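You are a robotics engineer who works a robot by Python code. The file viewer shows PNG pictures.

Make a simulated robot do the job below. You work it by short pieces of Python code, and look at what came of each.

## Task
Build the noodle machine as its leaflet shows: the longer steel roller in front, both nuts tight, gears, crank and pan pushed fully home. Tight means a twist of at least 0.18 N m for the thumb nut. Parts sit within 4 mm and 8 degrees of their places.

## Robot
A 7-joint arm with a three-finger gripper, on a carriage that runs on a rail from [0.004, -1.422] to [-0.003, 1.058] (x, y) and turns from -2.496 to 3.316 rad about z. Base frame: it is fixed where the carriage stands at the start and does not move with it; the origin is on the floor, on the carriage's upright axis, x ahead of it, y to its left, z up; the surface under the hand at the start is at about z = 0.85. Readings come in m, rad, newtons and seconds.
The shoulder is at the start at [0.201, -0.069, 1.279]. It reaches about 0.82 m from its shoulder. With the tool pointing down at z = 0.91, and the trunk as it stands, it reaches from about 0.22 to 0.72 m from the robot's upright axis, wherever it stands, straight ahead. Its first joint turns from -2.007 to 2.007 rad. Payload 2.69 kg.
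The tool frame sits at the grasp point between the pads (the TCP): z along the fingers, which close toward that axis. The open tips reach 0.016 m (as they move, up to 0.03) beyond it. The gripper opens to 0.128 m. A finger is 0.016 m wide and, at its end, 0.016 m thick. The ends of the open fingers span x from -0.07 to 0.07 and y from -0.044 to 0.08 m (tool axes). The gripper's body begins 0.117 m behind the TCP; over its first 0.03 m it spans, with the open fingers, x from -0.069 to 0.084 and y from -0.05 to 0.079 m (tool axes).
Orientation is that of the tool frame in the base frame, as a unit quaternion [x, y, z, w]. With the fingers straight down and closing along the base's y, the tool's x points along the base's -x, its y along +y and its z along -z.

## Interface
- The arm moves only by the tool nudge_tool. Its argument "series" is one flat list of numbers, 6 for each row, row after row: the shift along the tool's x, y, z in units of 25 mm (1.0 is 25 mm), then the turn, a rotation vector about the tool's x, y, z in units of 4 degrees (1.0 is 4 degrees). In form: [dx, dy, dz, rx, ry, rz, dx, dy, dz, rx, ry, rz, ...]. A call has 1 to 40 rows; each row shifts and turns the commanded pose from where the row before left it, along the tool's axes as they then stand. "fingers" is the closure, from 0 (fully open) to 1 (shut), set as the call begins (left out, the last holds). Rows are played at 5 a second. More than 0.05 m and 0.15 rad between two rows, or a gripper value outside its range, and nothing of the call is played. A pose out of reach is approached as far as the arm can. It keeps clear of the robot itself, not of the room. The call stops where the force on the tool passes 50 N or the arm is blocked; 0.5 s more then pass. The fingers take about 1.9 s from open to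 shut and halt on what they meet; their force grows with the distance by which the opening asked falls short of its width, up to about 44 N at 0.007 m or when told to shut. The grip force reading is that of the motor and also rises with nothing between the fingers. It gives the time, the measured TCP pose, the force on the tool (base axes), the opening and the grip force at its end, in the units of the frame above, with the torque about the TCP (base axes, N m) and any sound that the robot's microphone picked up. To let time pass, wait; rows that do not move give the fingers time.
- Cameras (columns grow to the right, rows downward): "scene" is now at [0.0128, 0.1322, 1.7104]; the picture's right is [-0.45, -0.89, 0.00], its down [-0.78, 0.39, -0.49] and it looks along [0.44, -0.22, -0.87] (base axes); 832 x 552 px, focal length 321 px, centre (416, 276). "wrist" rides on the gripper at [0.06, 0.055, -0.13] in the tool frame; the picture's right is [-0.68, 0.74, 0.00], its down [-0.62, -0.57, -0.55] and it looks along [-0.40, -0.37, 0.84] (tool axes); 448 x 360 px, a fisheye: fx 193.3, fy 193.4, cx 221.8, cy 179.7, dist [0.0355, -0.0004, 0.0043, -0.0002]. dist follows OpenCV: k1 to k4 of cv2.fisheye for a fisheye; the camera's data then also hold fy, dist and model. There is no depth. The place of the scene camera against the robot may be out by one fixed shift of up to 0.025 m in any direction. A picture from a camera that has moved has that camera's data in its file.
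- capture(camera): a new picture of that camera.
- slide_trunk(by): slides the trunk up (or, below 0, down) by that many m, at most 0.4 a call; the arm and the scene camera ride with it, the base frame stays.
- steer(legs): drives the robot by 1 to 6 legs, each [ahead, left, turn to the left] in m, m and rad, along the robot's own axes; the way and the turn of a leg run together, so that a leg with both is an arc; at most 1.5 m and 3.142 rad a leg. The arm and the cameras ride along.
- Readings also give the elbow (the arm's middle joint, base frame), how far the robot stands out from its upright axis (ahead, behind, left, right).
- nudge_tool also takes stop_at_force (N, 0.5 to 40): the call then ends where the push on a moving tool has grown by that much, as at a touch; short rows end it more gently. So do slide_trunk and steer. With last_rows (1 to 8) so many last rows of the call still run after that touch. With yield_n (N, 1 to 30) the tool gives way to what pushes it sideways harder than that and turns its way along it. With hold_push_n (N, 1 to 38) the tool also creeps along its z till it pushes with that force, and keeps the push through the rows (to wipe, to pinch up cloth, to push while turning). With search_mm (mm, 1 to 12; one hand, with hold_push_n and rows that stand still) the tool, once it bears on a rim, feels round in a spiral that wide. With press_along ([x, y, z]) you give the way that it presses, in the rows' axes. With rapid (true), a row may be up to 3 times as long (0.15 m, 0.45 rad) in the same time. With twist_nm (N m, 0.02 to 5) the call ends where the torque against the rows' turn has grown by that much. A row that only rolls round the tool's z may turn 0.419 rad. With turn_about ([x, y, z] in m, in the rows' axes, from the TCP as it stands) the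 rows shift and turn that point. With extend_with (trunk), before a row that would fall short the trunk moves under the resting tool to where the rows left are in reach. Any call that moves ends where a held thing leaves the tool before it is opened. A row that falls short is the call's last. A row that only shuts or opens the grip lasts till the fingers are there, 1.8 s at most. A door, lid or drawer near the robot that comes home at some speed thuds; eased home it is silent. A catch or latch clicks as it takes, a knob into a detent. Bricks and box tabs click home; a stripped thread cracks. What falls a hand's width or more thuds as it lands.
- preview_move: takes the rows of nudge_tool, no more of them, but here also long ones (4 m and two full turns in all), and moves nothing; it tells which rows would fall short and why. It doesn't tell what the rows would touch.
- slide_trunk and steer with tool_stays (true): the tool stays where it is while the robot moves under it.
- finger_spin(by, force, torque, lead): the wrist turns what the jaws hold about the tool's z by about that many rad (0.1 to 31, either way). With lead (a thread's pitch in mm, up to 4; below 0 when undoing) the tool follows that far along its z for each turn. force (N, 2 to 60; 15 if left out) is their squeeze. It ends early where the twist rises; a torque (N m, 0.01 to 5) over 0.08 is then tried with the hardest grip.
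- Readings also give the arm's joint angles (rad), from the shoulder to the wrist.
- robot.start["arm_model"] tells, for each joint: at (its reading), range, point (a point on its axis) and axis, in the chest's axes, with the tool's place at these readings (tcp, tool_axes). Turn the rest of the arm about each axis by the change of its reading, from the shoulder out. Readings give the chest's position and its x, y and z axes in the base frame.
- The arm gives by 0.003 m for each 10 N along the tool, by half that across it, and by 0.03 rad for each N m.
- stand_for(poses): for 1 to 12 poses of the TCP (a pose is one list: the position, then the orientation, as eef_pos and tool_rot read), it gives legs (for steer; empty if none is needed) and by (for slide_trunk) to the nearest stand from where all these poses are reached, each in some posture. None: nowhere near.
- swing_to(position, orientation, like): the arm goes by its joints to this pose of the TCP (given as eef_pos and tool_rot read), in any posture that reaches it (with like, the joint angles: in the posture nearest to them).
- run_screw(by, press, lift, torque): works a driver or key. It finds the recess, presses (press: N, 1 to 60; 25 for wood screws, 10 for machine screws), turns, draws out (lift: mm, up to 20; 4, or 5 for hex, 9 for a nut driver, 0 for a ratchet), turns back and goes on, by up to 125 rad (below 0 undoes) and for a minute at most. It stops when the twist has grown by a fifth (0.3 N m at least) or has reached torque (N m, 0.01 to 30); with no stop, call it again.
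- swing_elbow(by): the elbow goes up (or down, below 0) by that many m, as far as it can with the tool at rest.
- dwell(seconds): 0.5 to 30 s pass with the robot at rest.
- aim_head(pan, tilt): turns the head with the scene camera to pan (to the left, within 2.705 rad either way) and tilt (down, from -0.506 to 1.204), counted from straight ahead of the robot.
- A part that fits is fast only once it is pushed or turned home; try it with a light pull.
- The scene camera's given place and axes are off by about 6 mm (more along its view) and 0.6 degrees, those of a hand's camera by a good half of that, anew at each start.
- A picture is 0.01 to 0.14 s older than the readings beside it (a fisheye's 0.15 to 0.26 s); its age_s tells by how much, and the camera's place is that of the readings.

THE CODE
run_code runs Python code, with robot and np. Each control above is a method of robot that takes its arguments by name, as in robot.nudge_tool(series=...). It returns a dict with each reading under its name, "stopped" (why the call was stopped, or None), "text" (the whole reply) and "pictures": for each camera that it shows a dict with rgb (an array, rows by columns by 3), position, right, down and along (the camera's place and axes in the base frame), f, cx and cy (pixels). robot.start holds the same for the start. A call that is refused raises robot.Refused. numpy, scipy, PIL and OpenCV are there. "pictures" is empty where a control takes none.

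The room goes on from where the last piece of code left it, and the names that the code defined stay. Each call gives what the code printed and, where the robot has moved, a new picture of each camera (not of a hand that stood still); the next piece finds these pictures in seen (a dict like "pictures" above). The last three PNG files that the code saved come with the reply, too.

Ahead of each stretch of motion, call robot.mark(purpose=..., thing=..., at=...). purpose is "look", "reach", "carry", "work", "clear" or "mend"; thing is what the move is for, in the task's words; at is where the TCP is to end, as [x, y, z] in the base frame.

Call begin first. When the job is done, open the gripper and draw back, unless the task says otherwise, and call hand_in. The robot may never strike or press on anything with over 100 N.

Request:
begin()

```text
The code runs in /workdir/runs/start0.
time: 0.0
eef_pos: [0.4446, -0.2078, 1.277]
tool_rot: [0.0, 1.0, 0.0, 0.001]
ft_force: [-0.7, 0.1, 0.4]
torque: [-0.01, 0.02, 0.04]
gripper_width: 0.1279
finger_force: 0.0
joint angles: [0.452, 0.063, 0.037, 1.799, -0.457, 1.555, -0.972]
elbow: [0.243, -0.0954, 1.5854]
trunk travel left (down, up): [-0.916, 0.074]
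robot x, y, heading: [0.0006, 0.0015, 0.001]
stands out: [0.525, 0.218, 1.269, 1.632]
chest position: [-0.001, 0.0, 1.2989]
chest axes: [[1.0, 0.0, 0.0], [0.0, 1.0, 0.0], [0.0, 0.0, 1.0]]
head pan, tilt: [-0.464, 1.054]
at 0 s; pictures: scene, wrist
```

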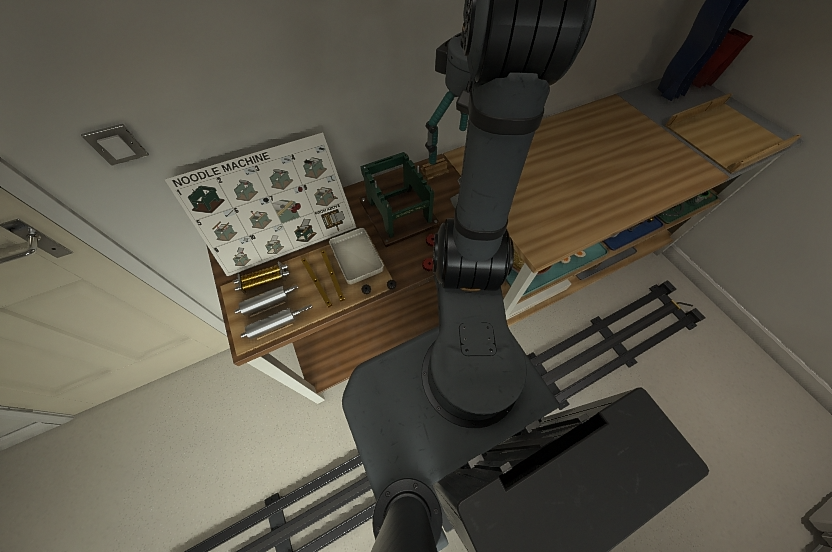

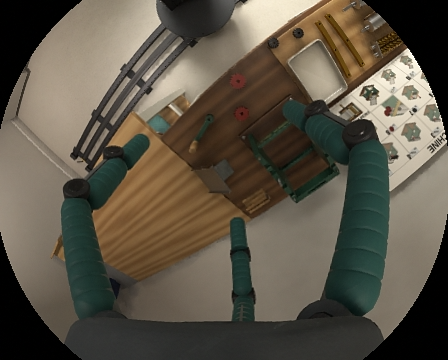

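```python
from PIL import Image
import cv2
print(robot.start.keys())
print(robot.start['arm_model'])
for k,p in robot.start['pictures'].items():
    print(k,{a:b for a,b in p.items() if a!='rgb'}, p['rgb'].shape)
def crop(p,box,s,name,gain=1.0):
    a=p['rgb'] if isinstance(p,dict) else p
    im=Image.fromarray(np.clip(a.astype(float)*gain,0,255).astype(np.uint8)).crop(box)
    im=im.resize((int(im.width*s),int(im.height*s)),Image.LANCZOS); im.save(name)
P=robot.start['pictures']
crop(P['scene'],(155,120,375,290),6,'a.png',1.4)
crop(P['scene'],(200,130,480,380),5,'b.png',1.6)
crop(P['wrist'],(150,0,448,260),4,'c.png',1.4)
```

```text
dict_keys(['stopped', 'text', 'time', 'eef_pos', 'tool_rot', 'ft_force', 'torque', 'gripper_width', 'finger_force', 'joint angles', 'elbow', 'trunk travel left (down, up)', 'robot x, y, heading', 'stands out', 'chest position', 'chest axes', 'head pan, tilt', 'pictures', 'arm_model'])
{'at': [0.45239, 0.06283, 0.037, 1.79943, -0.45728, 1.55439, -0.97232], 'range': [[-1.95477, 1.95477], [-2.35619, 2.35619], [-0.31416, 2.70526], [0.03491, 2.56563], [-2.86234, 2.86234], [-2.86234, 2.86234], [-3.00197, 3.00197]], 'point': [[0.06, 0.0, -0.1], [0.2012, -0.0686, -0.02], [0.2012, -0.0686, 0.0], [0.241, -0.0911, 0.2857], [0.3116, -0.1312, 0.3], [0.4447, -0.2065, 0.2584], [0.4447, -0.2065, 0.1884]], 'axis': [[0.0, 0.0, -1.0], [0.0, 0.0, -1.0], [0.4927, 0.8702, 0.0], [0.4927, 0.8702, 0.0], [0.8397, -0.4755, -0.2625], [0.7155, 0.4877, -0.5001], [0.0, 0.0001, -1.0]], 'slides': [False, False, False, False, False, False, False], 'tcp': [0.4447, -0.2065, -0.0216], 'tool_axes': [[-1.0, 0.0001, 0.0], [0.0001, 1.0, 0.0], [0.0, 0.0001, -1.0]]}
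scene {'position': array([0.0128, 0.1322, 1.7104]), 'right': array([-0.4483, -0.8939,  0.    ]), 'down': array([-0.7773,  0.3898, -0.4938]), 'along': array([ 0.4414, -0.2214, -0.8696]), 'f': 321.1, 'cx': 416.0, 'cy': 276.0, 'age_s': 0.042} (552, 832, 3)
wrist {'position': array([ 0.3853, -0.1504,  1.4055]), 'right': array([0.6758, 0.7371, 0.0011]), 'down': array([ 0.6163, -0.5657,  0.548 ]), 'along': array([ 0.4045, -0.3696, -0.8365]), 'f': 193.3, 'cx': 221.8, 'cy': 179.7, 'fy': 193.4, 'dist': array([ 0.0355, -0.0004,  0.0043, -0.0002]), 'model': 'fisheye', 'age_s': 0.199} (360, 448, 3)
at 0 s; pictures: a.png, b.png, c.png
```

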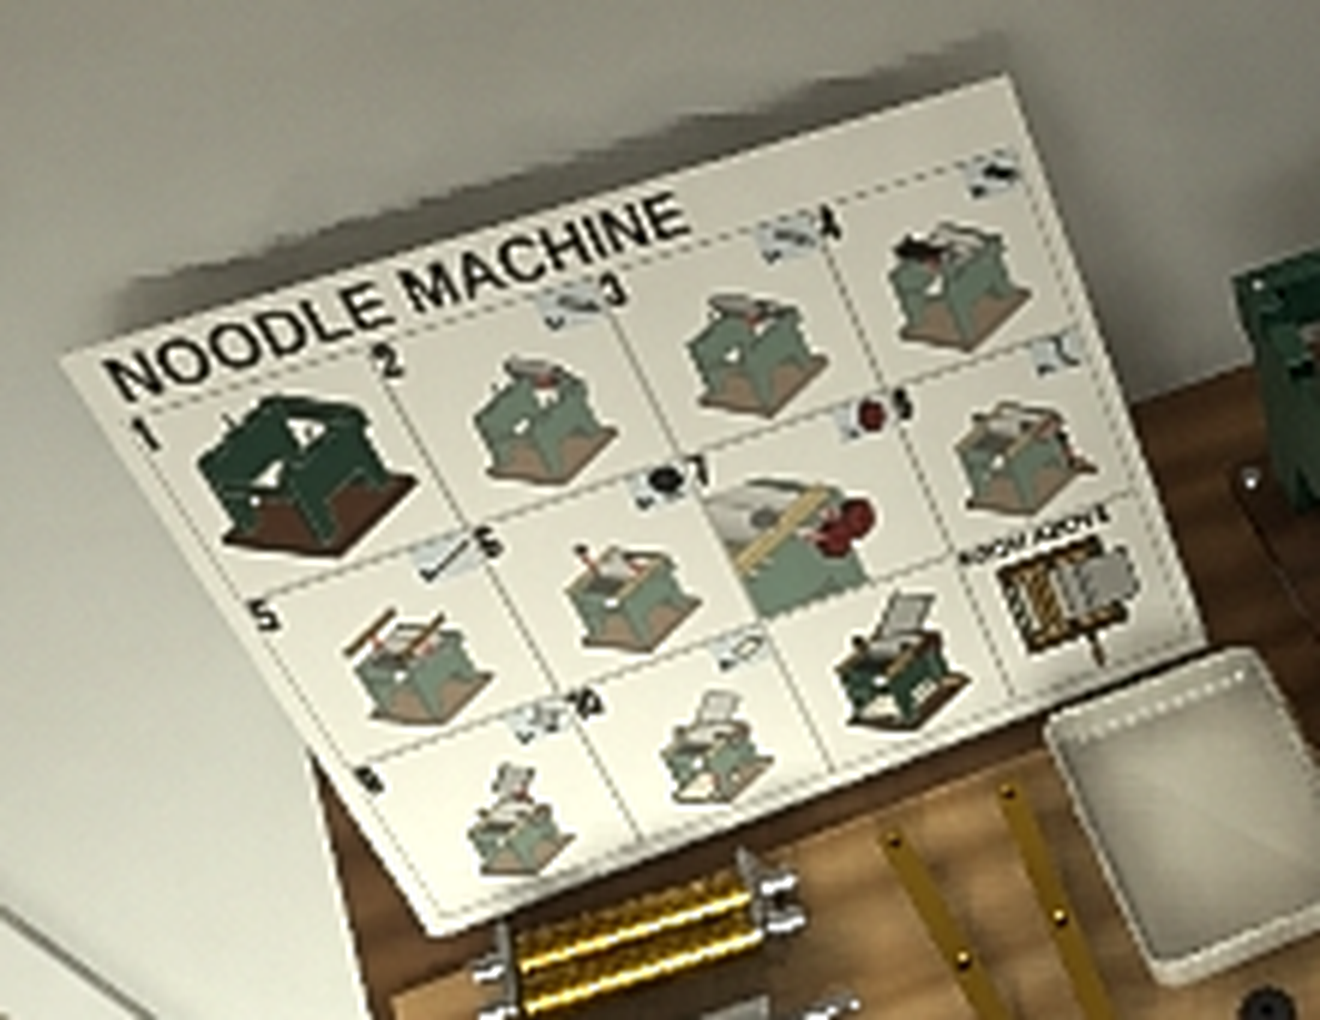

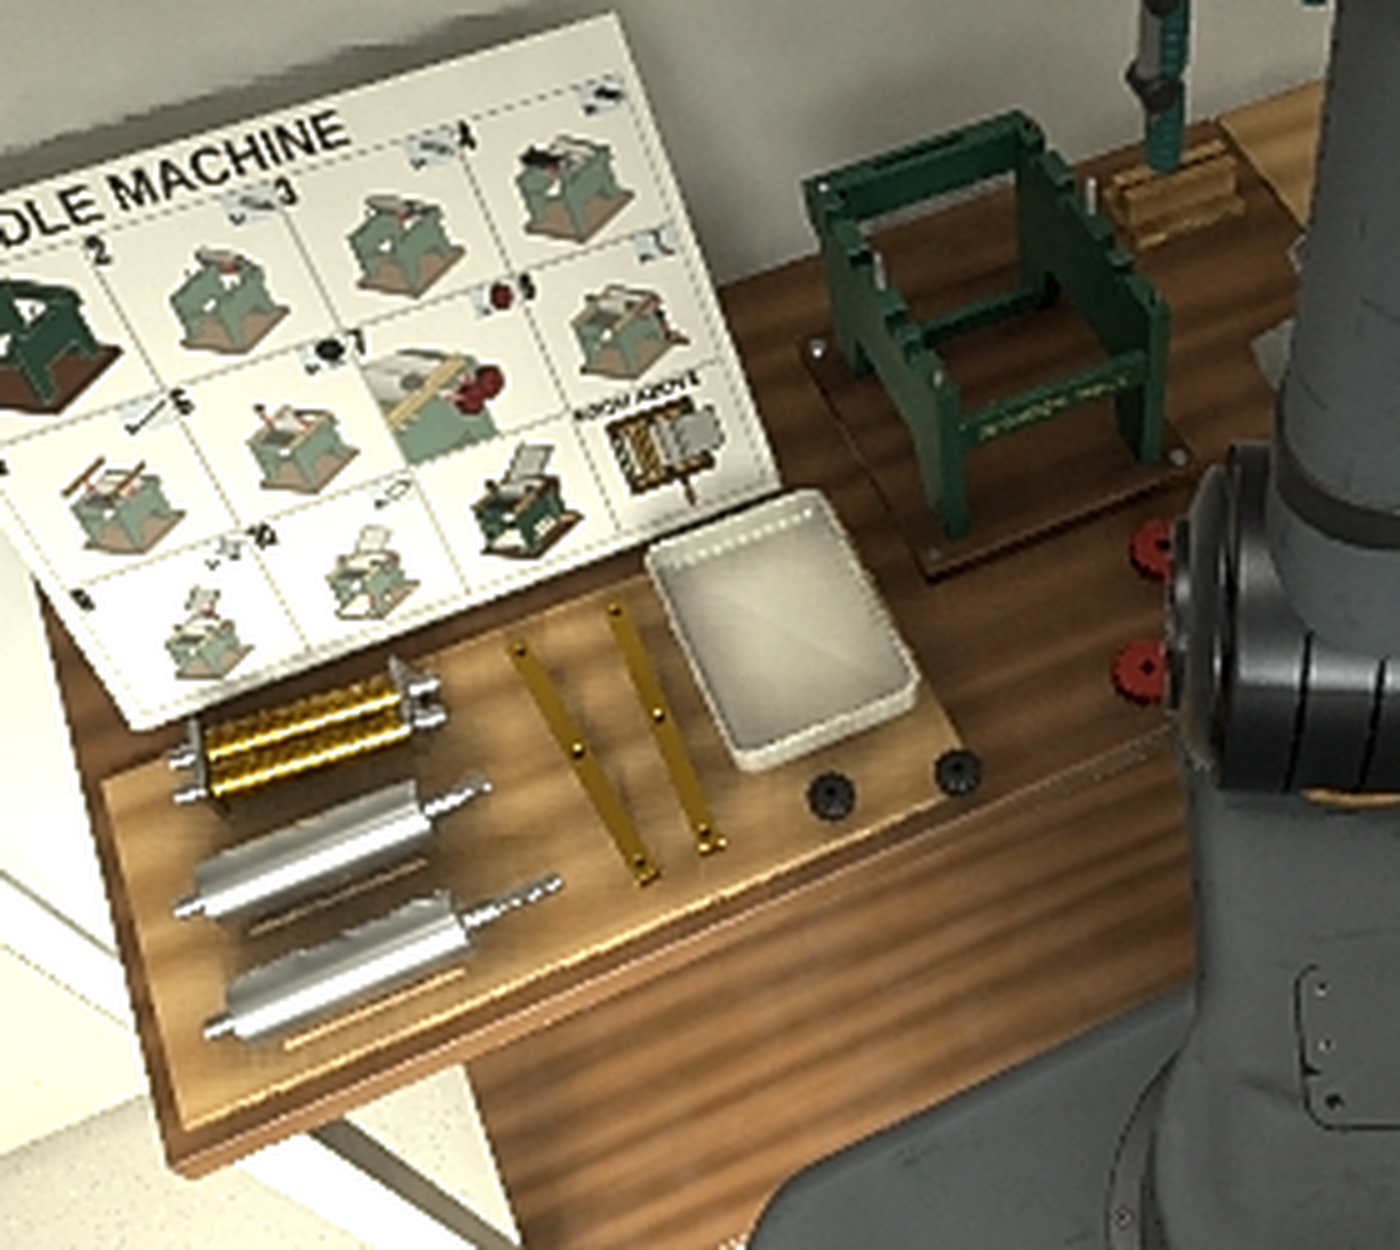

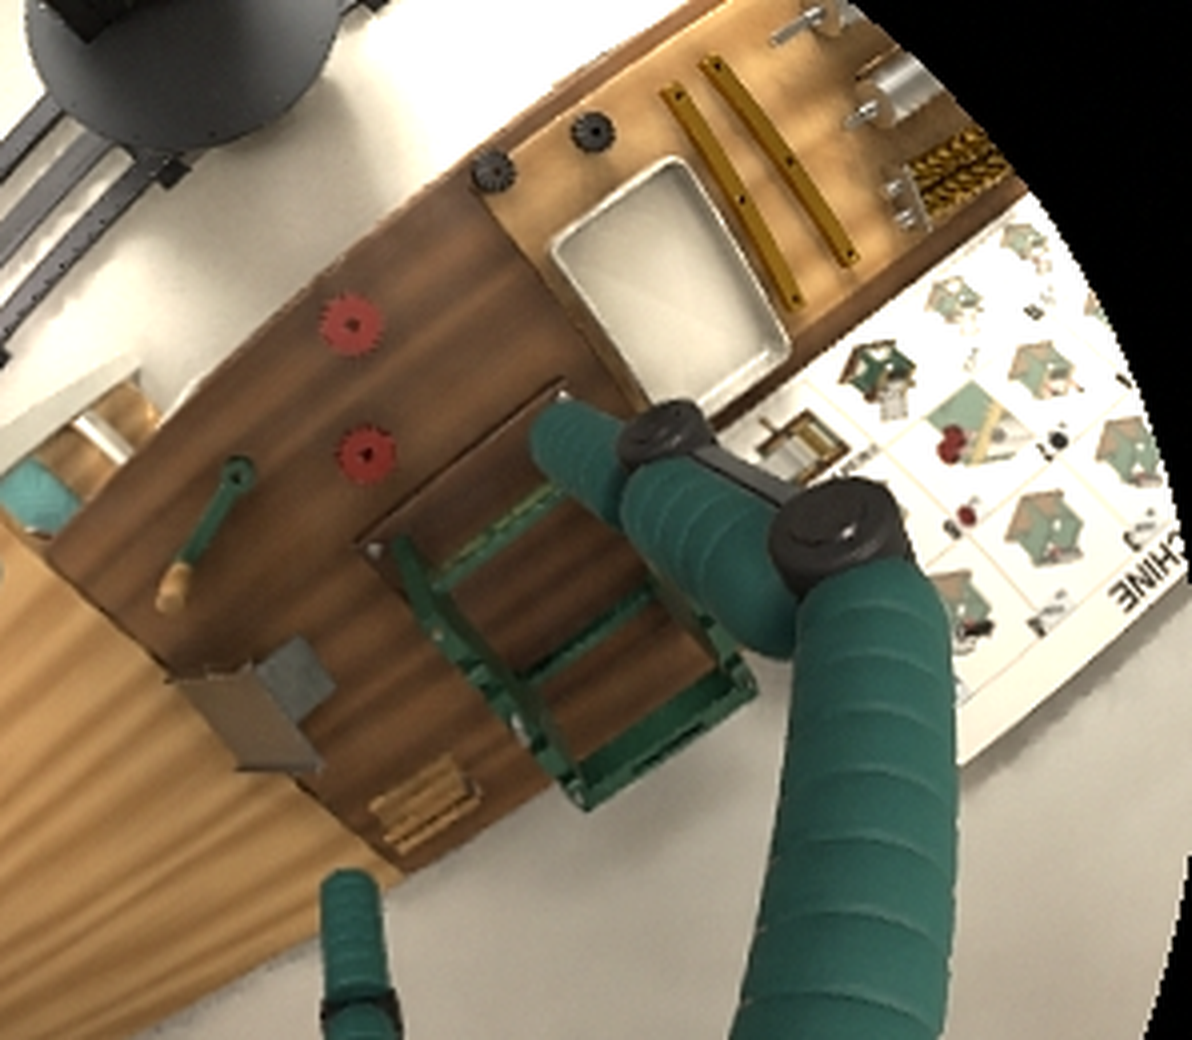

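```python
from scipy.spatial.transform import Rotation as Rot
np.set_printoptions(precision=4,suppress=True,linewidth=150)
def ray(p,u,v):
    if p.get('model')=='fisheye':
        x=(u-p['cx'])/p['f']; y=(v-p['cy'])/p['fy']; td=np.hypot(x,y); t=td; k=p['dist']
        for i in range(20):
            t=td/(1+k[0]*t**2+k[1]*t**4+k[2]*t**6+k[3]*t**8)
        s=np.sin(t)/max(td,1e-9); d=np.array([x*s,y*s,np.cos(t)])
    else:
        d=np.array([(u-p['cx'])/p['f'],(v-p['cy'])/p['f'],1.0]); d/=np.linalg.norm(d)
    return d[0]*np.array(p['right'])+d[1]*np.array(p['down'])+d[2]*np.array(p['along'])
def hit(p,u,v,z):
    d=ray(p,u,v); o=np.array(p['position']); return o+d*(z-o[2])/d[2]
def proj(p,X):
    X=np.asarray(X,float); D=X-np.array(p['position'])
    x=D@np.array(p['right']); y=D@np.array(p['down']); z=D@np.array(p['along'])
    if p.get('model')=='fisheye':
        r=np.hypot(x,y); t=np.arctan2(r,z); k=p['dist']
        td=t*(1+k[0]*t**2+k[1]*t**4+k[2]*t**6+k[3]*t**8); s=td/np.maximum(r,1e-9)
        return np.stack([p['cx']+p['f']*x*s,p['cy']+p['fy']*y*s],-1)
    return np.stack([p['cx']+p['f']*x/z,p['cy']+p['f']*y/z],-1)
def tri(obs):
    A=np.zeros((3,3));b=np.zeros(3)
    for p,u,v in obs:
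        d=ray(p,u,v); d/=np.linalg.norm(d); M=np.eye(3)-np.outer(d,d); A+=M; b+=M@np.array(p['position'])
    X=np.linalg.solve(A,b)
    return X,[np.round(proj(p,X)-[u,v],1) for p,u,v in obs]
from PIL import ImageDraw
def ortho(p,x0,x1,y0,y1,z,res=0.0005,name=None,gain=1.3,grid=0.02):
    # image: up=+x, left=+y
    xs=np.arange(x1,x0,-res); ys=np.arange(y1,y0,-res)
    X,Y=np.meshgrid(xs,ys,indexing='ij')
    uv=proj(p,np.stack([X,Y,np.full_like(X,z)],-1)).astype(np.float32)
    a=cv2.remap(np.ascontiguousarray(p['rgb']),uv[...,0],uv[...,1],cv2.INTER_CUBIC)
    im=Image.fromarray(np.clip(a*float(gain),0,255).astype(np.uint8)); d=ImageDraw.Draw(im)
    if grid:
        for x in np.arange(np.ceil(x0/grid)*grid,x1,grid):
            r=(x1-x)/res; d.line([(0,r),(8,r)],fill=(0,255,255)); d.text((10,r-5),'%.0f'%(x*1000),fill=(0,255,255))
            for y in np.arange(np.ceil(y0/grid)*grid,y1,grid):
                c=(y1-y)/res; d.ellipse([c-1,r-1,c+1,r+1],fill=(0,255,255))
        for y in np.arange(np.ceil(y0/grid)*grid,y1,grid):
            c=(y1-y)/res; d.line([(c,0),(c,8)],fill=(0,255,255)); d.text((c-8,10),'%.0f'%(y*1000),fill=(0,255,255))
    if name: im.save(name)
    return im
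S0=P['scene'];W0=P['wrist']
for n,s,w in [('nut1',(200+831/5,130+795/5),(150+593/4,131/4)),('nut2',(200+958/5,130+770/5),(150+492/4,171/4)),('gear1',(200+1147/5,130+667/5),(150+352/4,324/4)),('stud R top',(200+1090/5,130+180/5),(150+517/4,725/4)),('strap mid',(200+577/5,130+748/5),(150+791/4,161/4)),('base screw',(200+1178/5,130+457/5),(150+375/4,549/4))]:
    print(n,tri([(S0,s[0]-.5,s[1]-.5),(W0,w[0]-.5,w[1]-.5)]))
ortho(S0,0.25,0.75,-0.3,0.6,0.86,0.0007,'a.png',1.6,0.05)
ortho(W0,0.25,0.75,-0.3,0.6,0.86,0.0007,'b.png',1.3,0.05)
# rectified leaflet
src=np.float32([[155+62/6,120+352/6],[155+1005/6,120+75/6],[155+1210/6,120+650/6],[155+432/6,120+938/6]])-0.5
H=cv2.getPerspectiveTransform(src,np.float32([[0,0],[1400,0],[1400,1000],[0,1000]]))
Image.fromarray(cv2.warpPerspective(S0['rgb'],H,(1400,1000),flags=cv2.INTER_CUBIC)).save('c.png')
```

```text
nut1 (array([0.445 , 0.0653, 0.8958]), [array([3.2, 1.6]), array([4. , 0.7])])
nut2 (array([ 0.4266, -0.0063,  0.8987]), [array([3.3, 1.3]), array([4.1, 0.4])])
gear1 (array([ 0.445 , -0.138 ,  0.8925]), [array([3. , 0.6]), array([ 3.6, -0.2])])
stud R top (array([ 0.6495, -0.2047,  1.0649]), [array([4. , 2.8]), array([5.8, 2.1])])
strap mid (array([0.5417, 0.1862, 0.8877]), [array([3.3, 2.5]), array([3.9, 1.5])])
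base screw (array([ 0.57  , -0.2259,  0.9034]), [array([2.9, 0.6]), array([ 3.4, -0.1])])
at 0 s; pictures: a.png, b.png, c.png
```

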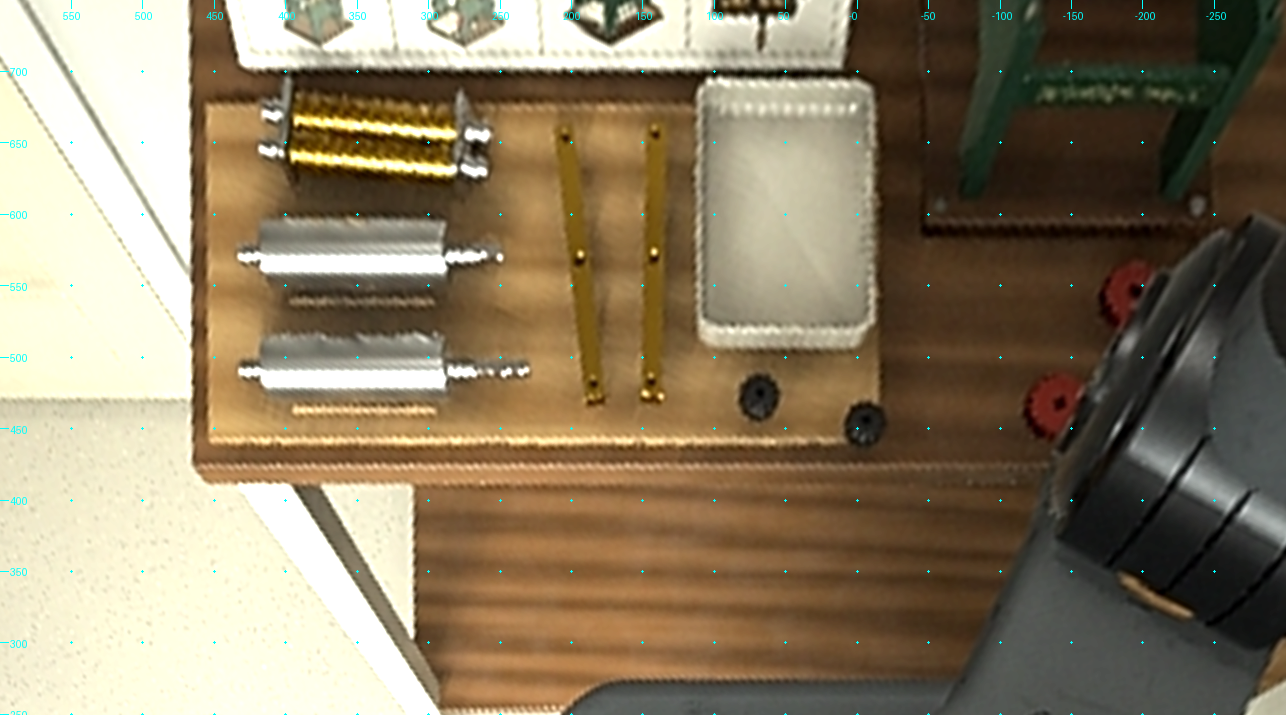

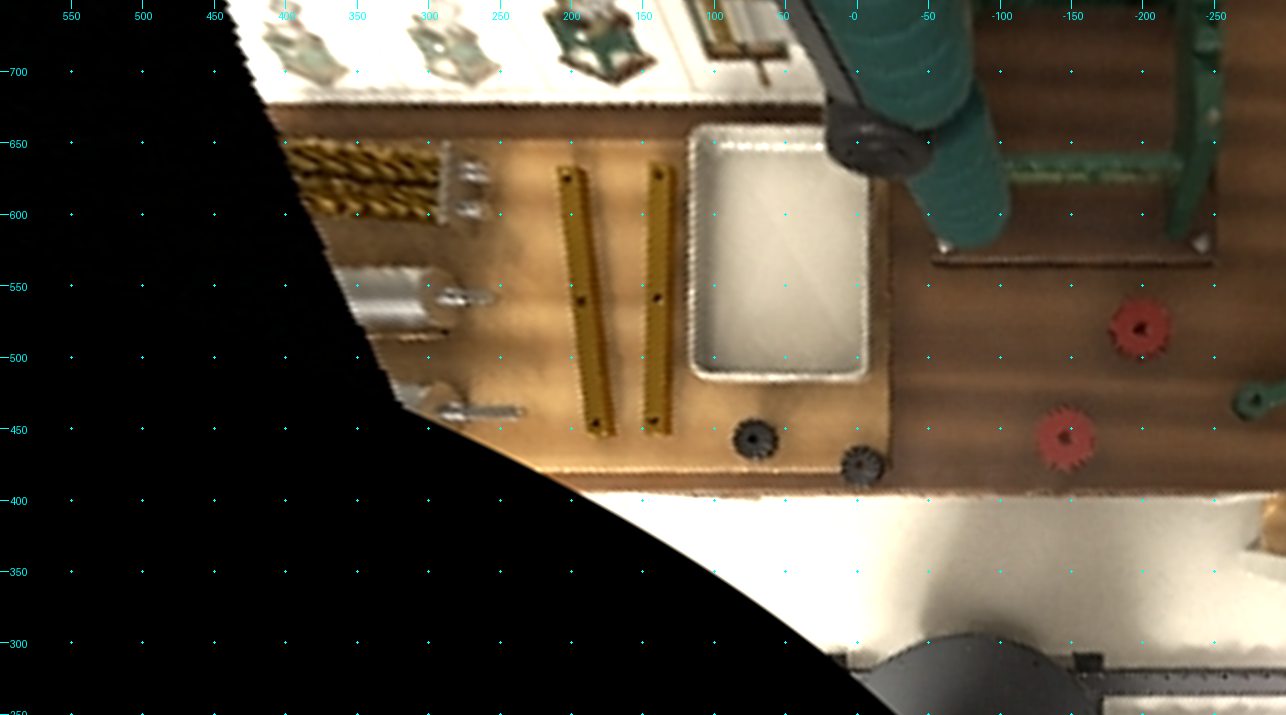

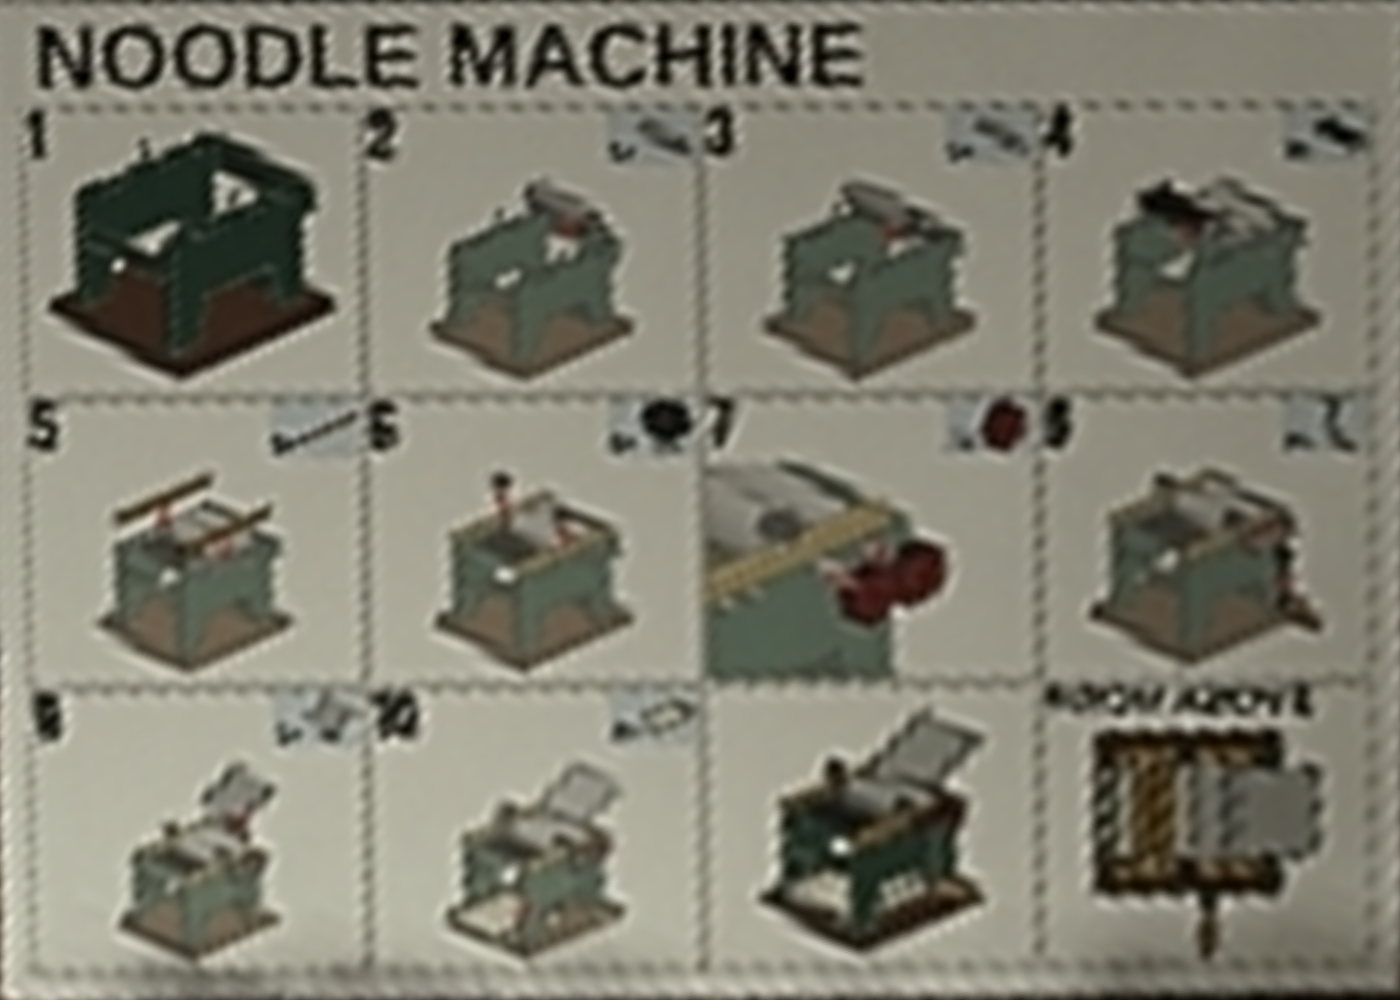

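```python
print({k:v for k,v in robot.start.items() if k not in('pictures','arm_model','text')})
for i in range(3):
    r=robot.capture(camera='wrist'); print({k:v for k,v in r.items() if k not in('pictures','text')}); print({a:b for a,b in r['pictures']['wrist'].items() if a!='rgb'})
print(r['text'])
print(np.abs(r['pictures']['wrist']['rgb'].astype(int)-W0['rgb']).mean())
print([m for m in dir(robot) if not m.startswith('_')])
ortho(W0,0.38,0.88,-0.5,0.05,0.86,0.0005,'b.png',1.5,0.05)
```

```text
{'stopped': None, 'time': 0.0, 'eef_pos': [0.4446, -0.2078, 1.277], 'tool_rot': [0.0, 1.0, 0.0, 0.001], 'ft_force': [-0.7, 0.1, 0.4], 'torque': [-0.01, 0.02, 0.04], 'gripper_width': 0.1279, 'finger_force': 0.0, 'joint angles': [0.452, 0.063, 0.037, 1.799, -0.457, 1.555, -0.972], 'elbow': [0.243, -0.0954, 1.5854], 'trunk travel left (down, up)': [-0.916, 0.074], 'robot x, y, heading': [0.0006, 0.0015, 0.001], 'stands out': [0.525, 0.218, 1.269, 1.632], 'chest position': [-0.001, 0.0, 1.2989], 'chest axes': [[1.0, 0.0, 0.0], [0.0, 1.0, 0.0], [0.0, 0.0, 1.0]], 'head pan, tilt': [-0.464, 1.054]}
{'stopped': None, 'taken': ''}
{'position': array([ 0.3853, -0.1504,  1.4055]), 'right': array([0.6758, 0.7371, 0.0011]), 'down': array([ 0.6163, -0.5657,  0.548 ]), 'along': array([ 0.4045, -0.3696, -0.8365]), 'f': 193.3, 'cx': 221.8, 'cy': 179.7, 'fy': 193.4, 'dist': array([ 0.0355, -0.0004,  0.0043, -0.0002]), 'model': 'fisheye', 'age_s': 0.199}
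{'stopped': None, 'taken': ''}
{'position': array([ 0.3853, -0.1504,  1.4055]), 'right': array([0.6758, 0.7371, 0.0011]), 'down': array([ 0.6163, -0.5657,  0.548 ]), 'along': array([ 0.4045, -0.3696, -0.8365]), 'f': 193.3, 'cx': 221.8, 'cy': 179.7, 'fy': 193.4, 'dist': array([ 0.0355, -0.0004,  0.0043, -0.0002]), 'model': 'fisheye', 'age_s': 0.199}
{'stopped': None, 'taken': ''}
{'position': array([ 0.3853, -0.1504,  1.4055]), 'right': array([0.6758, 0.7371, 0.0011]), 'down': array([ 0.6163, -0.5657,  0.548 ]), 'along': array([ 0.4045, -0.3696, -0.8365]), 'f': 193.3, 'cx': 221.8, 'cy': 179.7, 'fy': 193.4, 'dist': array([ 0.0355, -0.0004,  0.0043, -0.0002]), 'model': 'fisheye', 'age_s': 0.199}
taken
3.3687375992063493
['Refused', 'start']
at 0 s; pictures: b.png
```

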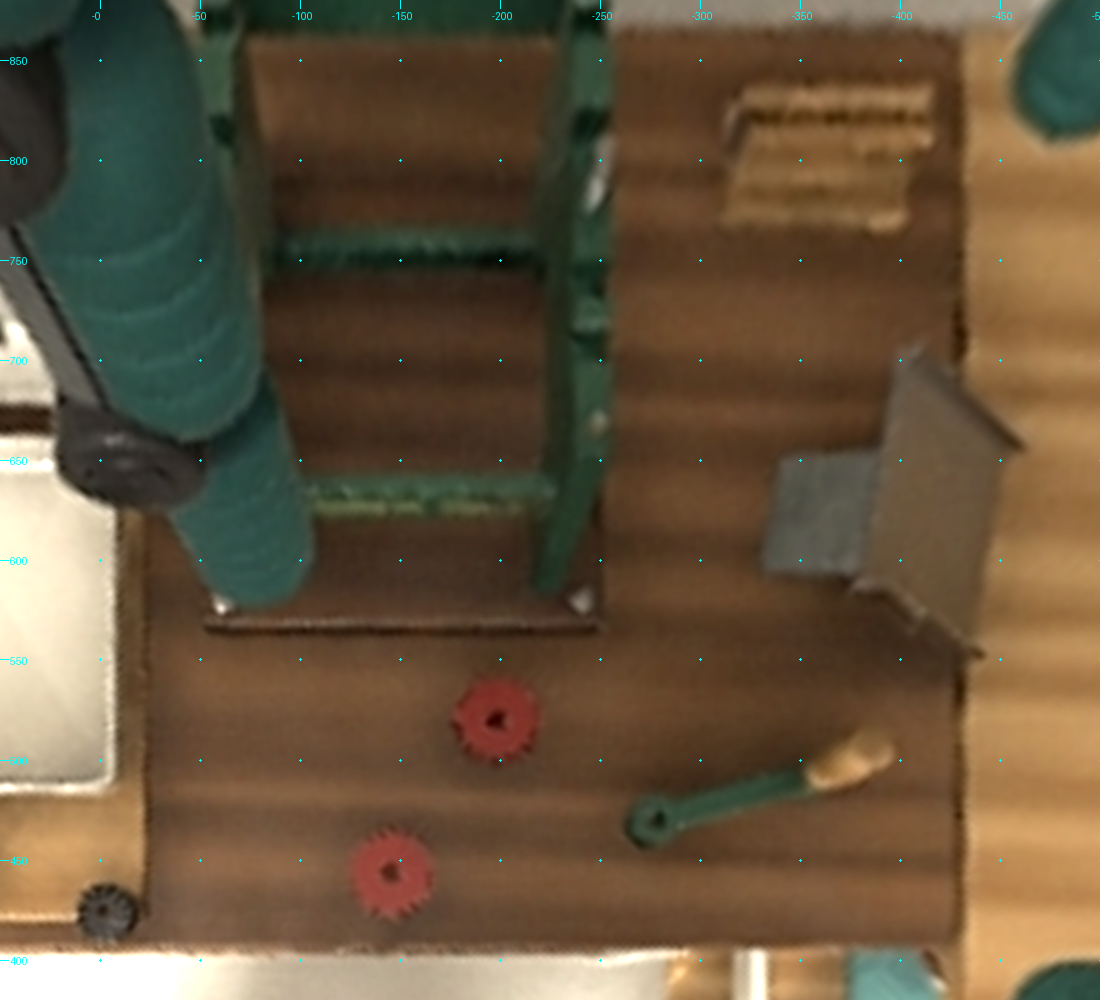

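```python
import pickle
from scipy.spatial.transform import Slerp
from scipy.optimize import least_squares
AM=robot.start['arm_model']
def fk(q,full=False):
    T=np.eye(4); pts=[]
    for i in range(7):
        a=np.array(AM['axis'][i]);a/=np.linalg.norm(a);p=np.array(AM['point'][i])
        pts.append(T[:3,:3]@p+T[:3,3])
        R=Rot.from_rotvec(a*(q[i]-AM['at'][i])).as_matrix(); M=np.eye(4);M[:3,:3]=R;M[:3,3]=p-R@p; T=T@M
    ta=Rot.from_matrix(np.array(AM['tool_axes']).T).as_matrix()
    p=T[:3,:3]@np.array(AM['tcp'])+T[:3,3]; R=T[:3,:3]@ta
    return (p,R,np.array(pts)) if full else (p,R)
def fkb(r):
    p,R=fk(r['joint angles']); C=np.array(r['chest axes']).T
    return C@p+np.array(r['chest position']),C@R
def Rz(d): return Rot.from_euler('z',d,degrees=True).as_matrix()
def Rx(d): return Rot.from_euler('x',d,degrees=True).as_matrix()
def Ry(d): return Rot.from_euler('y',d,degrees=True).as_matrix()
RD=np.diag([-1.,1,-1])
def down(yaw): return Rz(yaw)@RD
class G: pass
G.r=robot.start; G.log=[robot.start]; G.cp=np.array(robot.start['eef_pos']); G.cR=RD.copy(); G.pics=[]
def meas(r=None):
    r=r or G.r
    return np.array(r['eef_pos']),Rot.from_quat(r['tool_rot']).as_matrix()
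def rv(R): return Rot.from_matrix(R).as_rotvec()
def rep(r,txt=False):
    G.r=r; G.log.append({k:v for k,v in r.items() if k!='pictures'})
    p,R=meas(); pf,Rf=fkb(r)
    print('t=%.1f'%r['time'],'pos',p,'fk',pf,'cmd',G.cp,'dR',np.degrees(rv(R@G.cR.T)).round(2),'F',r['ft_force'],'T',r['torque'],'w',r['gripper_width'],'ff',r['finger_force'],'stop',r['stopped'])
    if txt: print(r['text'])
    else:
        ex={k:v for k,v in r.items() if k not in robot.start}
        if ex: print('   extra',ex)
    return r
def path(wps,p0,R0,v=0.2,w=0.6,blend=0.03,acc=0.5):
    Ps=[np.array(p0,float)]+[np.array(a[0],float) for a in wps]; Rs=[R0]
    for a in wps: Rs.append(Rs[-1] if a[1] is None else a[1])
    ds=[max(np.linalg.norm(Ps[i+1]-Ps[i]),np.linalg.norm(rv(Rs[i].T@Rs[i+1]))*v/w,1e-6) for i in range(len(wps))]
    s=np.concatenate([[0],np.cumsum(ds)]); L=s[-1]; sl=Slerp(s,Rot.from_matrix(np.array(Rs))); Ps=np.array(Ps)
    def lin(u): 
        u=min(max(u,0),L); return np.array([np.interp(u,s,Ps[:,k]) for k in range(3)]),sl(u).as_matrix()
    def at(u):
        for i in range(1,len(s)-1):
            b=min(blend,ds[i-1]/2,ds[i]/2)
            if b>0 and abs(u-s[i])<b:
                t=(u-s[i]+b)/(2*b); pa,Ra=lin(s[i]-b+b*t); pb,Rb=lin(s[i]+b*t)
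                return pa+(pb-pa)*t, Ra@Rot.from_rotvec(rv(Ra.T@Rb)*t).as_matrix()
        return lin(u)
    vm=min(v,np.sqrt(L*acc)); ta=vm/acc; T=L/vm+ta; n=max(1,int(np.ceil(T*5-1e-6))); out=[]
    for k in range(1,n+1):
        t=T*k/n
        u=0.5*acc*t*t if t<ta else (L-0.5*acc*(T-t)**2 if t>T-ta else vm*(t-ta/2))
        out.append(at(u))
    return out
def rows_of(poses,p0,R0):
    rows=[];p,R=p0,R0
    for q,S in poses:
        rows.append(list(R.T@(q-p)/0.025)+list(np.degrees(rv(R.T@S))/4)); p,R=q,S
    return rows
def flat(rows): return [float(round(x,5)) for r in rows for x in r]
def go(wps,fingers=None,v=0.2,w=0.6,blend=0.03,hold=0,pre=0,txt=False,preview=False,**kw):
    poses=path(wps,G.cp,G.cR,v,w,blend); rows=[[0]*6]*pre+rows_of(poses,G.cp,G.cR)+[[0]*6]*hold
    if preview:
        print(len(rows),robot.preview_move(series=flat(rows[:40]))['text']); return
    assert len(rows)<=40,len(rows)
    if fingers is not None: kw['fingers']=float(fingers)
    r=robot.nudge_tool(series=flat(rows),**kw)
    G.cp,G.cR=poses[-1]
    rep(r,txt)
    if r['stopped']: G.cp=meas()[0]
    return r
def rel(d,**kw): return go([(G.cp+np.array(d),None)],**kw)
def sync(): G.cp,G.cR=meas()
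def snap(cam='wrist',n=6):
    ps=[robot.capture(camera=cam)['pictures'][cam] for i in range(n+1)][1:]
    p=dict(ps[-1]); p['rgb']=np.mean([q['rgb'].astype(np.float32) for q in ps],0).astype(np.float32)
    p['r']={k:v for k,v in G.r.items() if k not in('pictures','arm_model')}; p['cp']=G.cp.copy(); p['cR']=G.cR.copy(); p['cam']=cam
    G.pics.append(p); print('pic',len(G.pics)-1,cam); return p
W0=snap(); S0=snap('scene')
go([((0.60,-0.19,1.12),down(45))],preview=True)
go([((0.60,-0.19,1.12),down(45)),((0.62,-0.08,1.10),down(90)),((0.58,0.25,1.08),down(90)),((0.54,0.35,0.88),down(90))],preview=True)
go([((0.70,-0.15,1.0),down(90))],preview=True)
crop(W0,(170,70,350,230),7,'a.png',1.5)
crop(S0,(340,135,470,255),9,'b.png',2.2)
```

```text
pic 0 wrist
pic 1 scene
9 every row is in reach
30 every row is in reach
16 every row is in reach
at 0 s; pictures: scene, wrist, a.png, b.png
```

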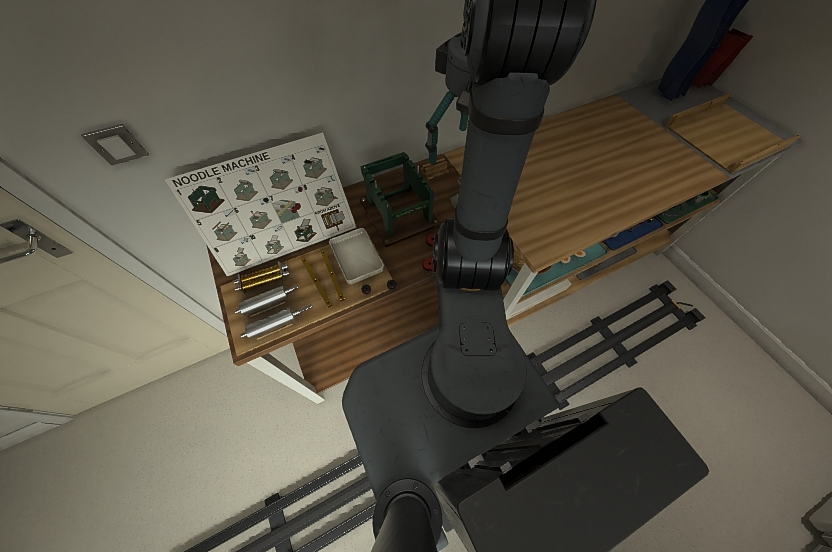

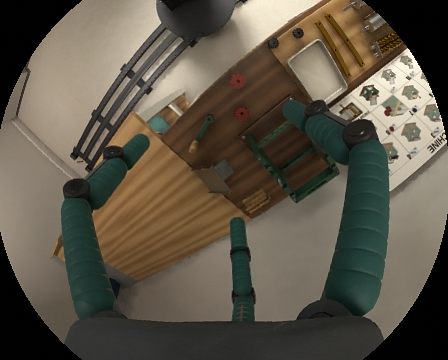

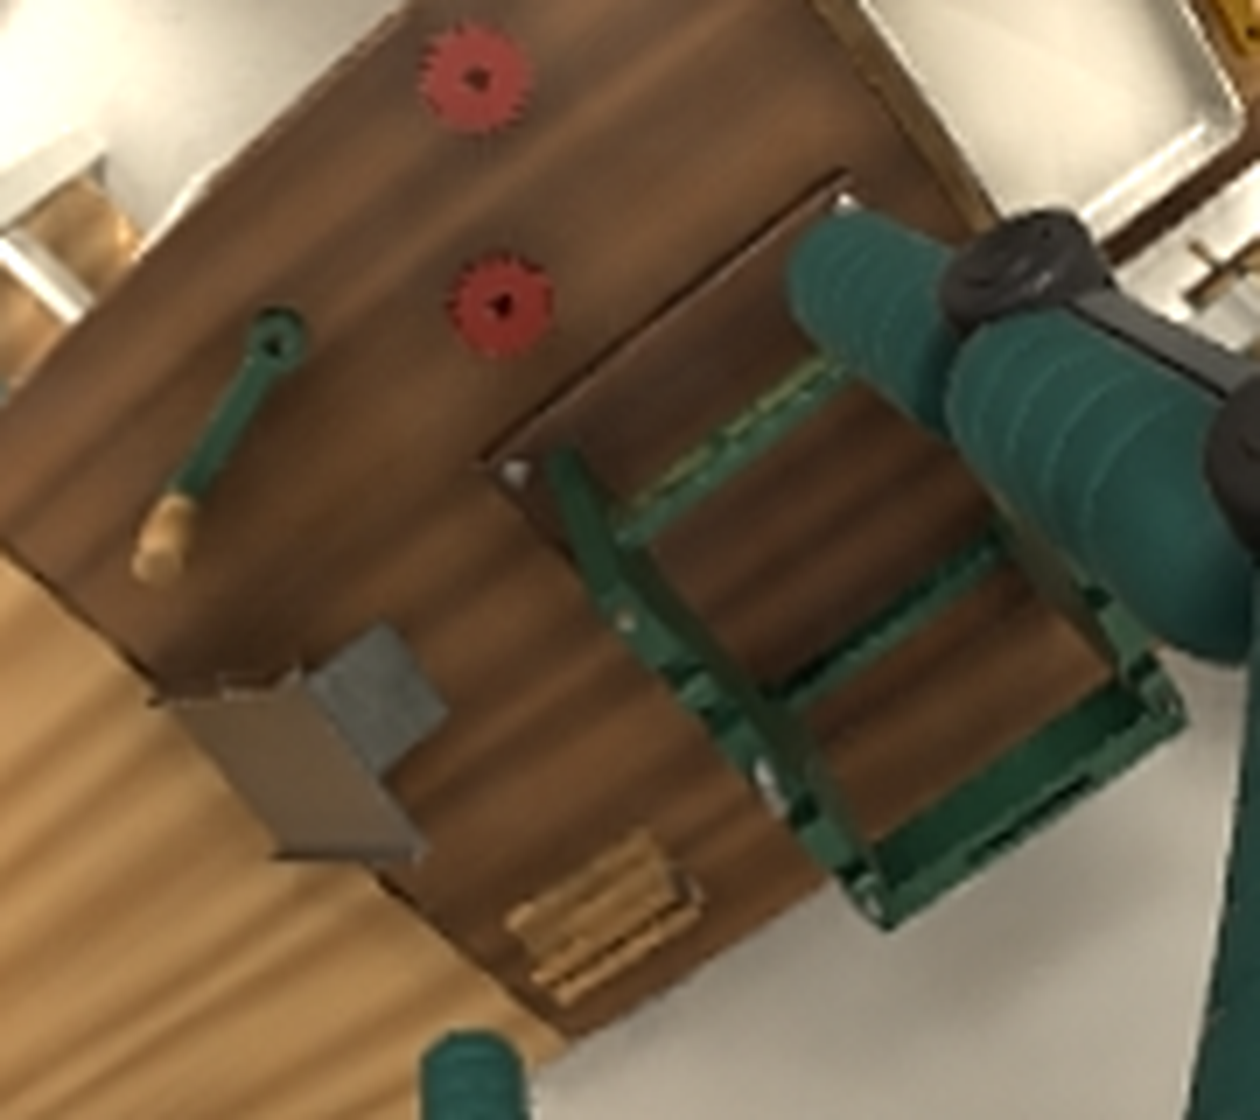

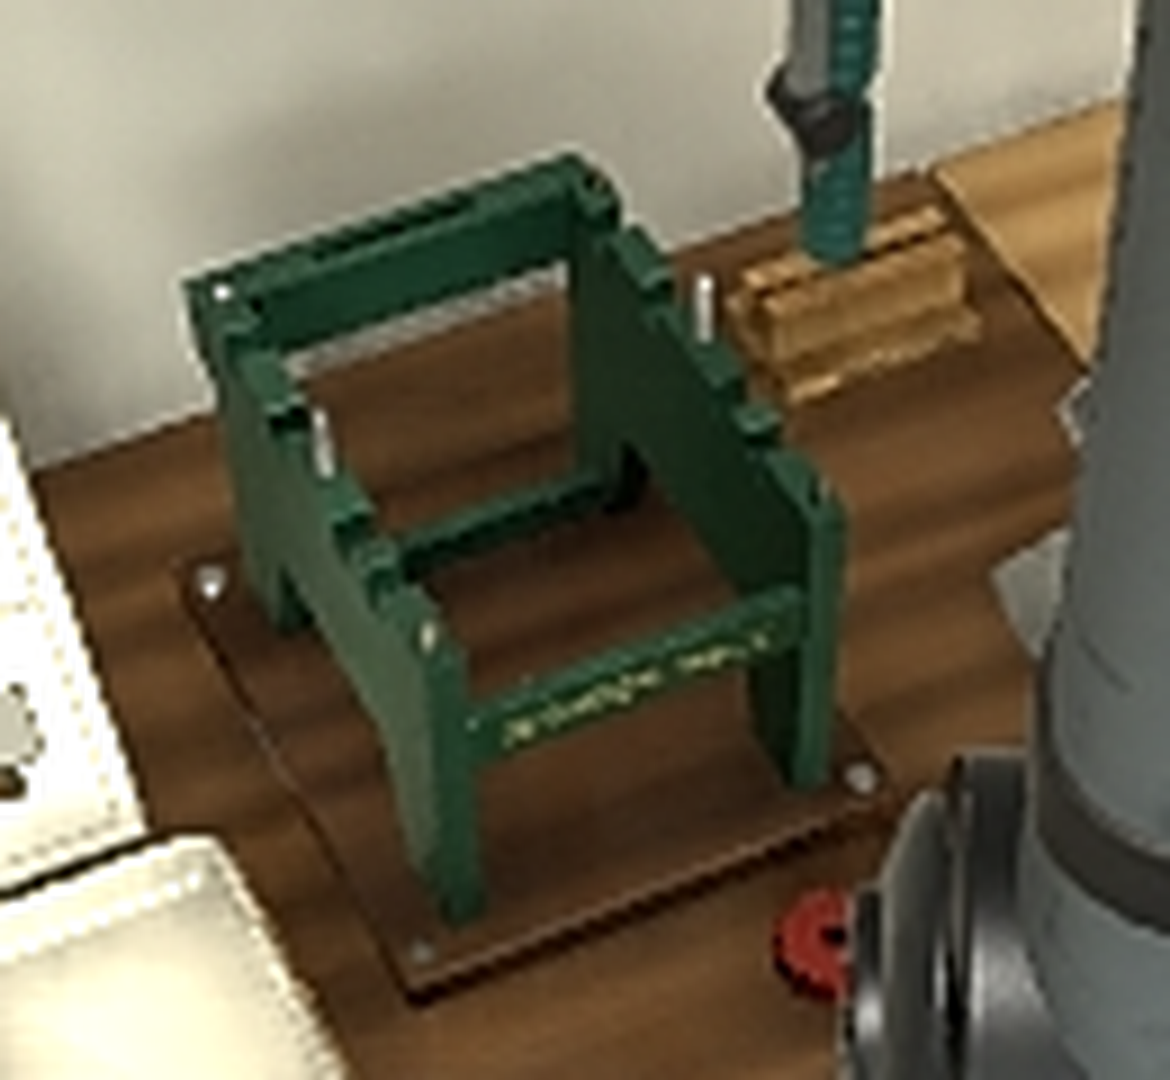

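```python
robot.mark(purpose='look',thing='noodle machine frame',at=[0.64,-0.23,1.09])
go([((0.64,-0.23,1.09),down(65))],txt=True)
W1=snap()
crop(W1,(0,0,448,360),3,'a.png',1.3)
```

```text
t=3.0 pos [ 0.6406 -0.2305  1.0901] fk [ 0.6388 -0.2298  1.09  ] cmd [ 0.64 -0.23  1.09] dR [-0.12  0.19 -0.07] F [0.6, -0.7, 0.2] T [0.03, -0.01, -0.02] w 0.1279 ff 0.0 stop None
time: 3.0
eef_pos: [0.6406, -0.2305, 1.0901]
tool_rot: [-0.537, 0.844, 0.0, -0.002]
ft_force: [0.6, -0.7, 0.2]
torque: [0.03, -0.01, -0.02]
gripper_width: 0.1279
finger_force: 0.0
joint angles: [0.466, -0.119, 0.899, 1.168, -0.354, 1.269, -1.833]
elbow: [0.4301, -0.1533, 1.4485]
joints allow a turn about the tool's z of: [5.236, -1.222]
trunk travel left (down, up): [-0.916, 0.074]
robot x, y, heading: [0.0006, 0.0015, 0.001]
stands out: [0.717, 0.218, 1.269, 1.632]
chest position: [-0.0009, -0.0001, 1.2989]
chest axes: [[1.0, 0.0, -0.0001], [0.0, 1.0, 0.0001], [0.0001, -0.0001, 1.0]]
head pan, tilt: [-0.464, 1.054]
pic 2 wrist
at 3 s; pictures: scene, wrist, a.png
```

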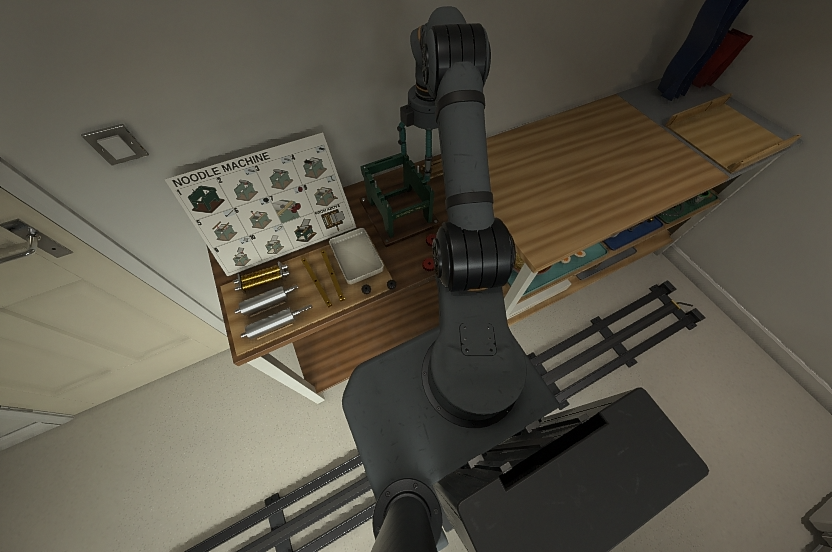

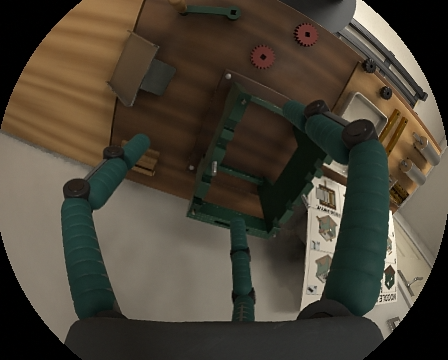

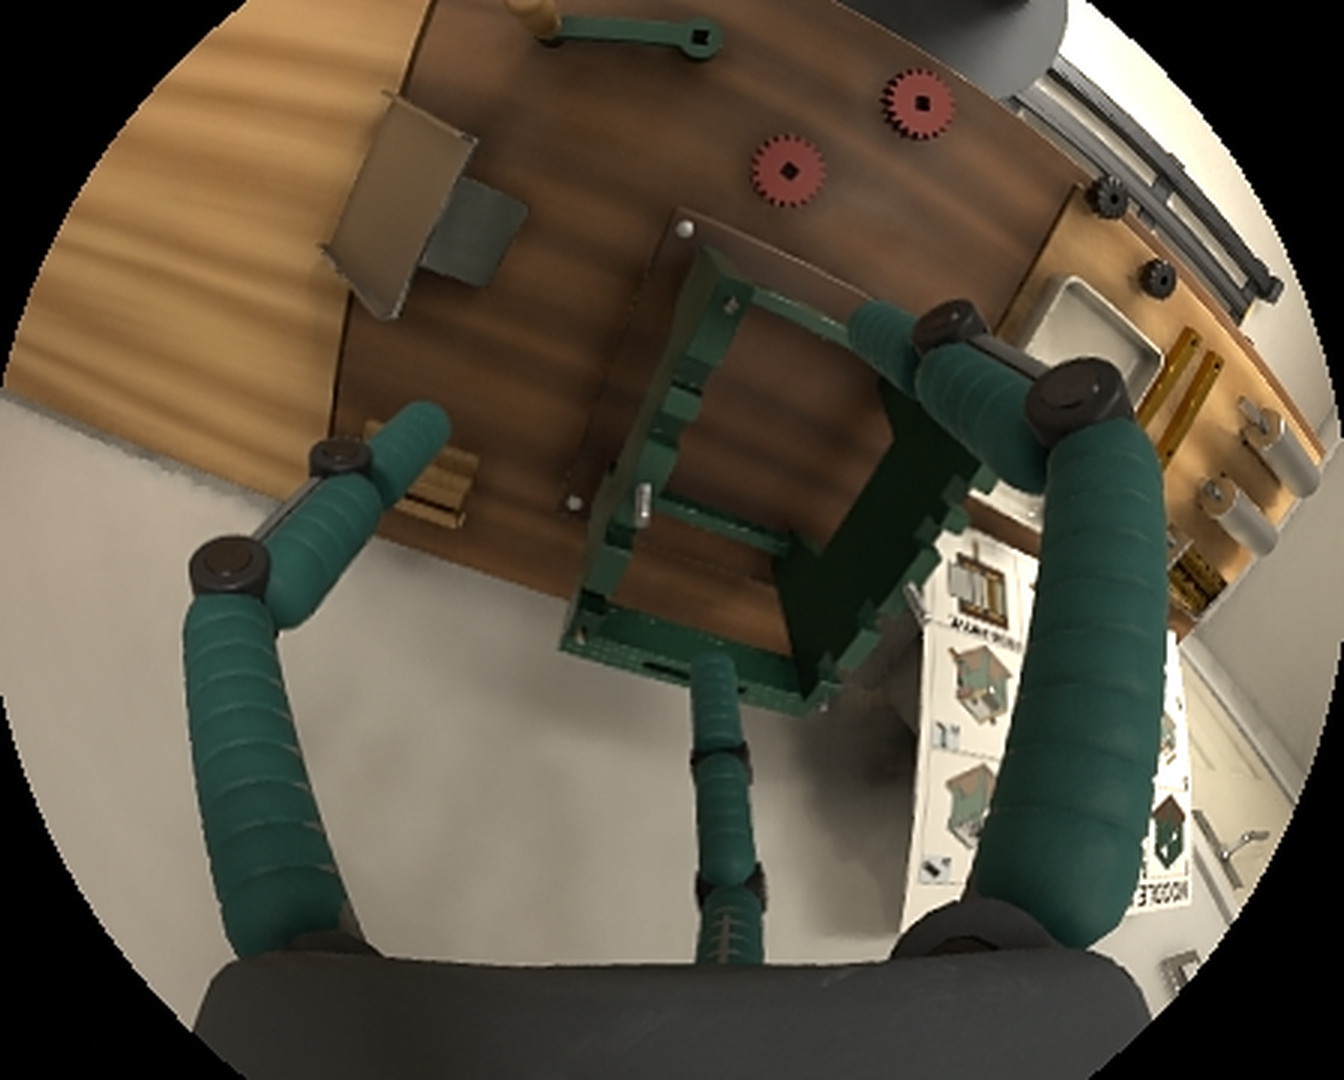

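```python
robot.mark(purpose='look',thing='noodle machine frame',at=[0.66,-0.08,1.08])
go([((0.66,-0.08,1.08),down(70))])
W2=snap(); S2=snap('scene')
crop(W2,(0,0,448,360),3,'a.png',1.5)
crop(W1,(170,60,330,250),7,'b.png',2)
crop(S2,(340,110,600,330),5,'c.png',1.8)
```

```text
t=4.6 pos [ 0.661  -0.0795  1.0805] fk [ 0.6593 -0.0799  1.0804] cmd [ 0.66 -0.08  1.08] dR [-0.32  0.06  0.05] F [0.2, -0.1, 0.7] T [-0.01, 0.0, -0.01] w 0.1279 ff 0.0 stop None
   extra {"joints allow a turn about the tool's z of": [4.887, -1.396]}
pic 3 wrist
pic 4 scene
at 5 s; pictures: scene, wrist, a.png, b.png, c.png
```

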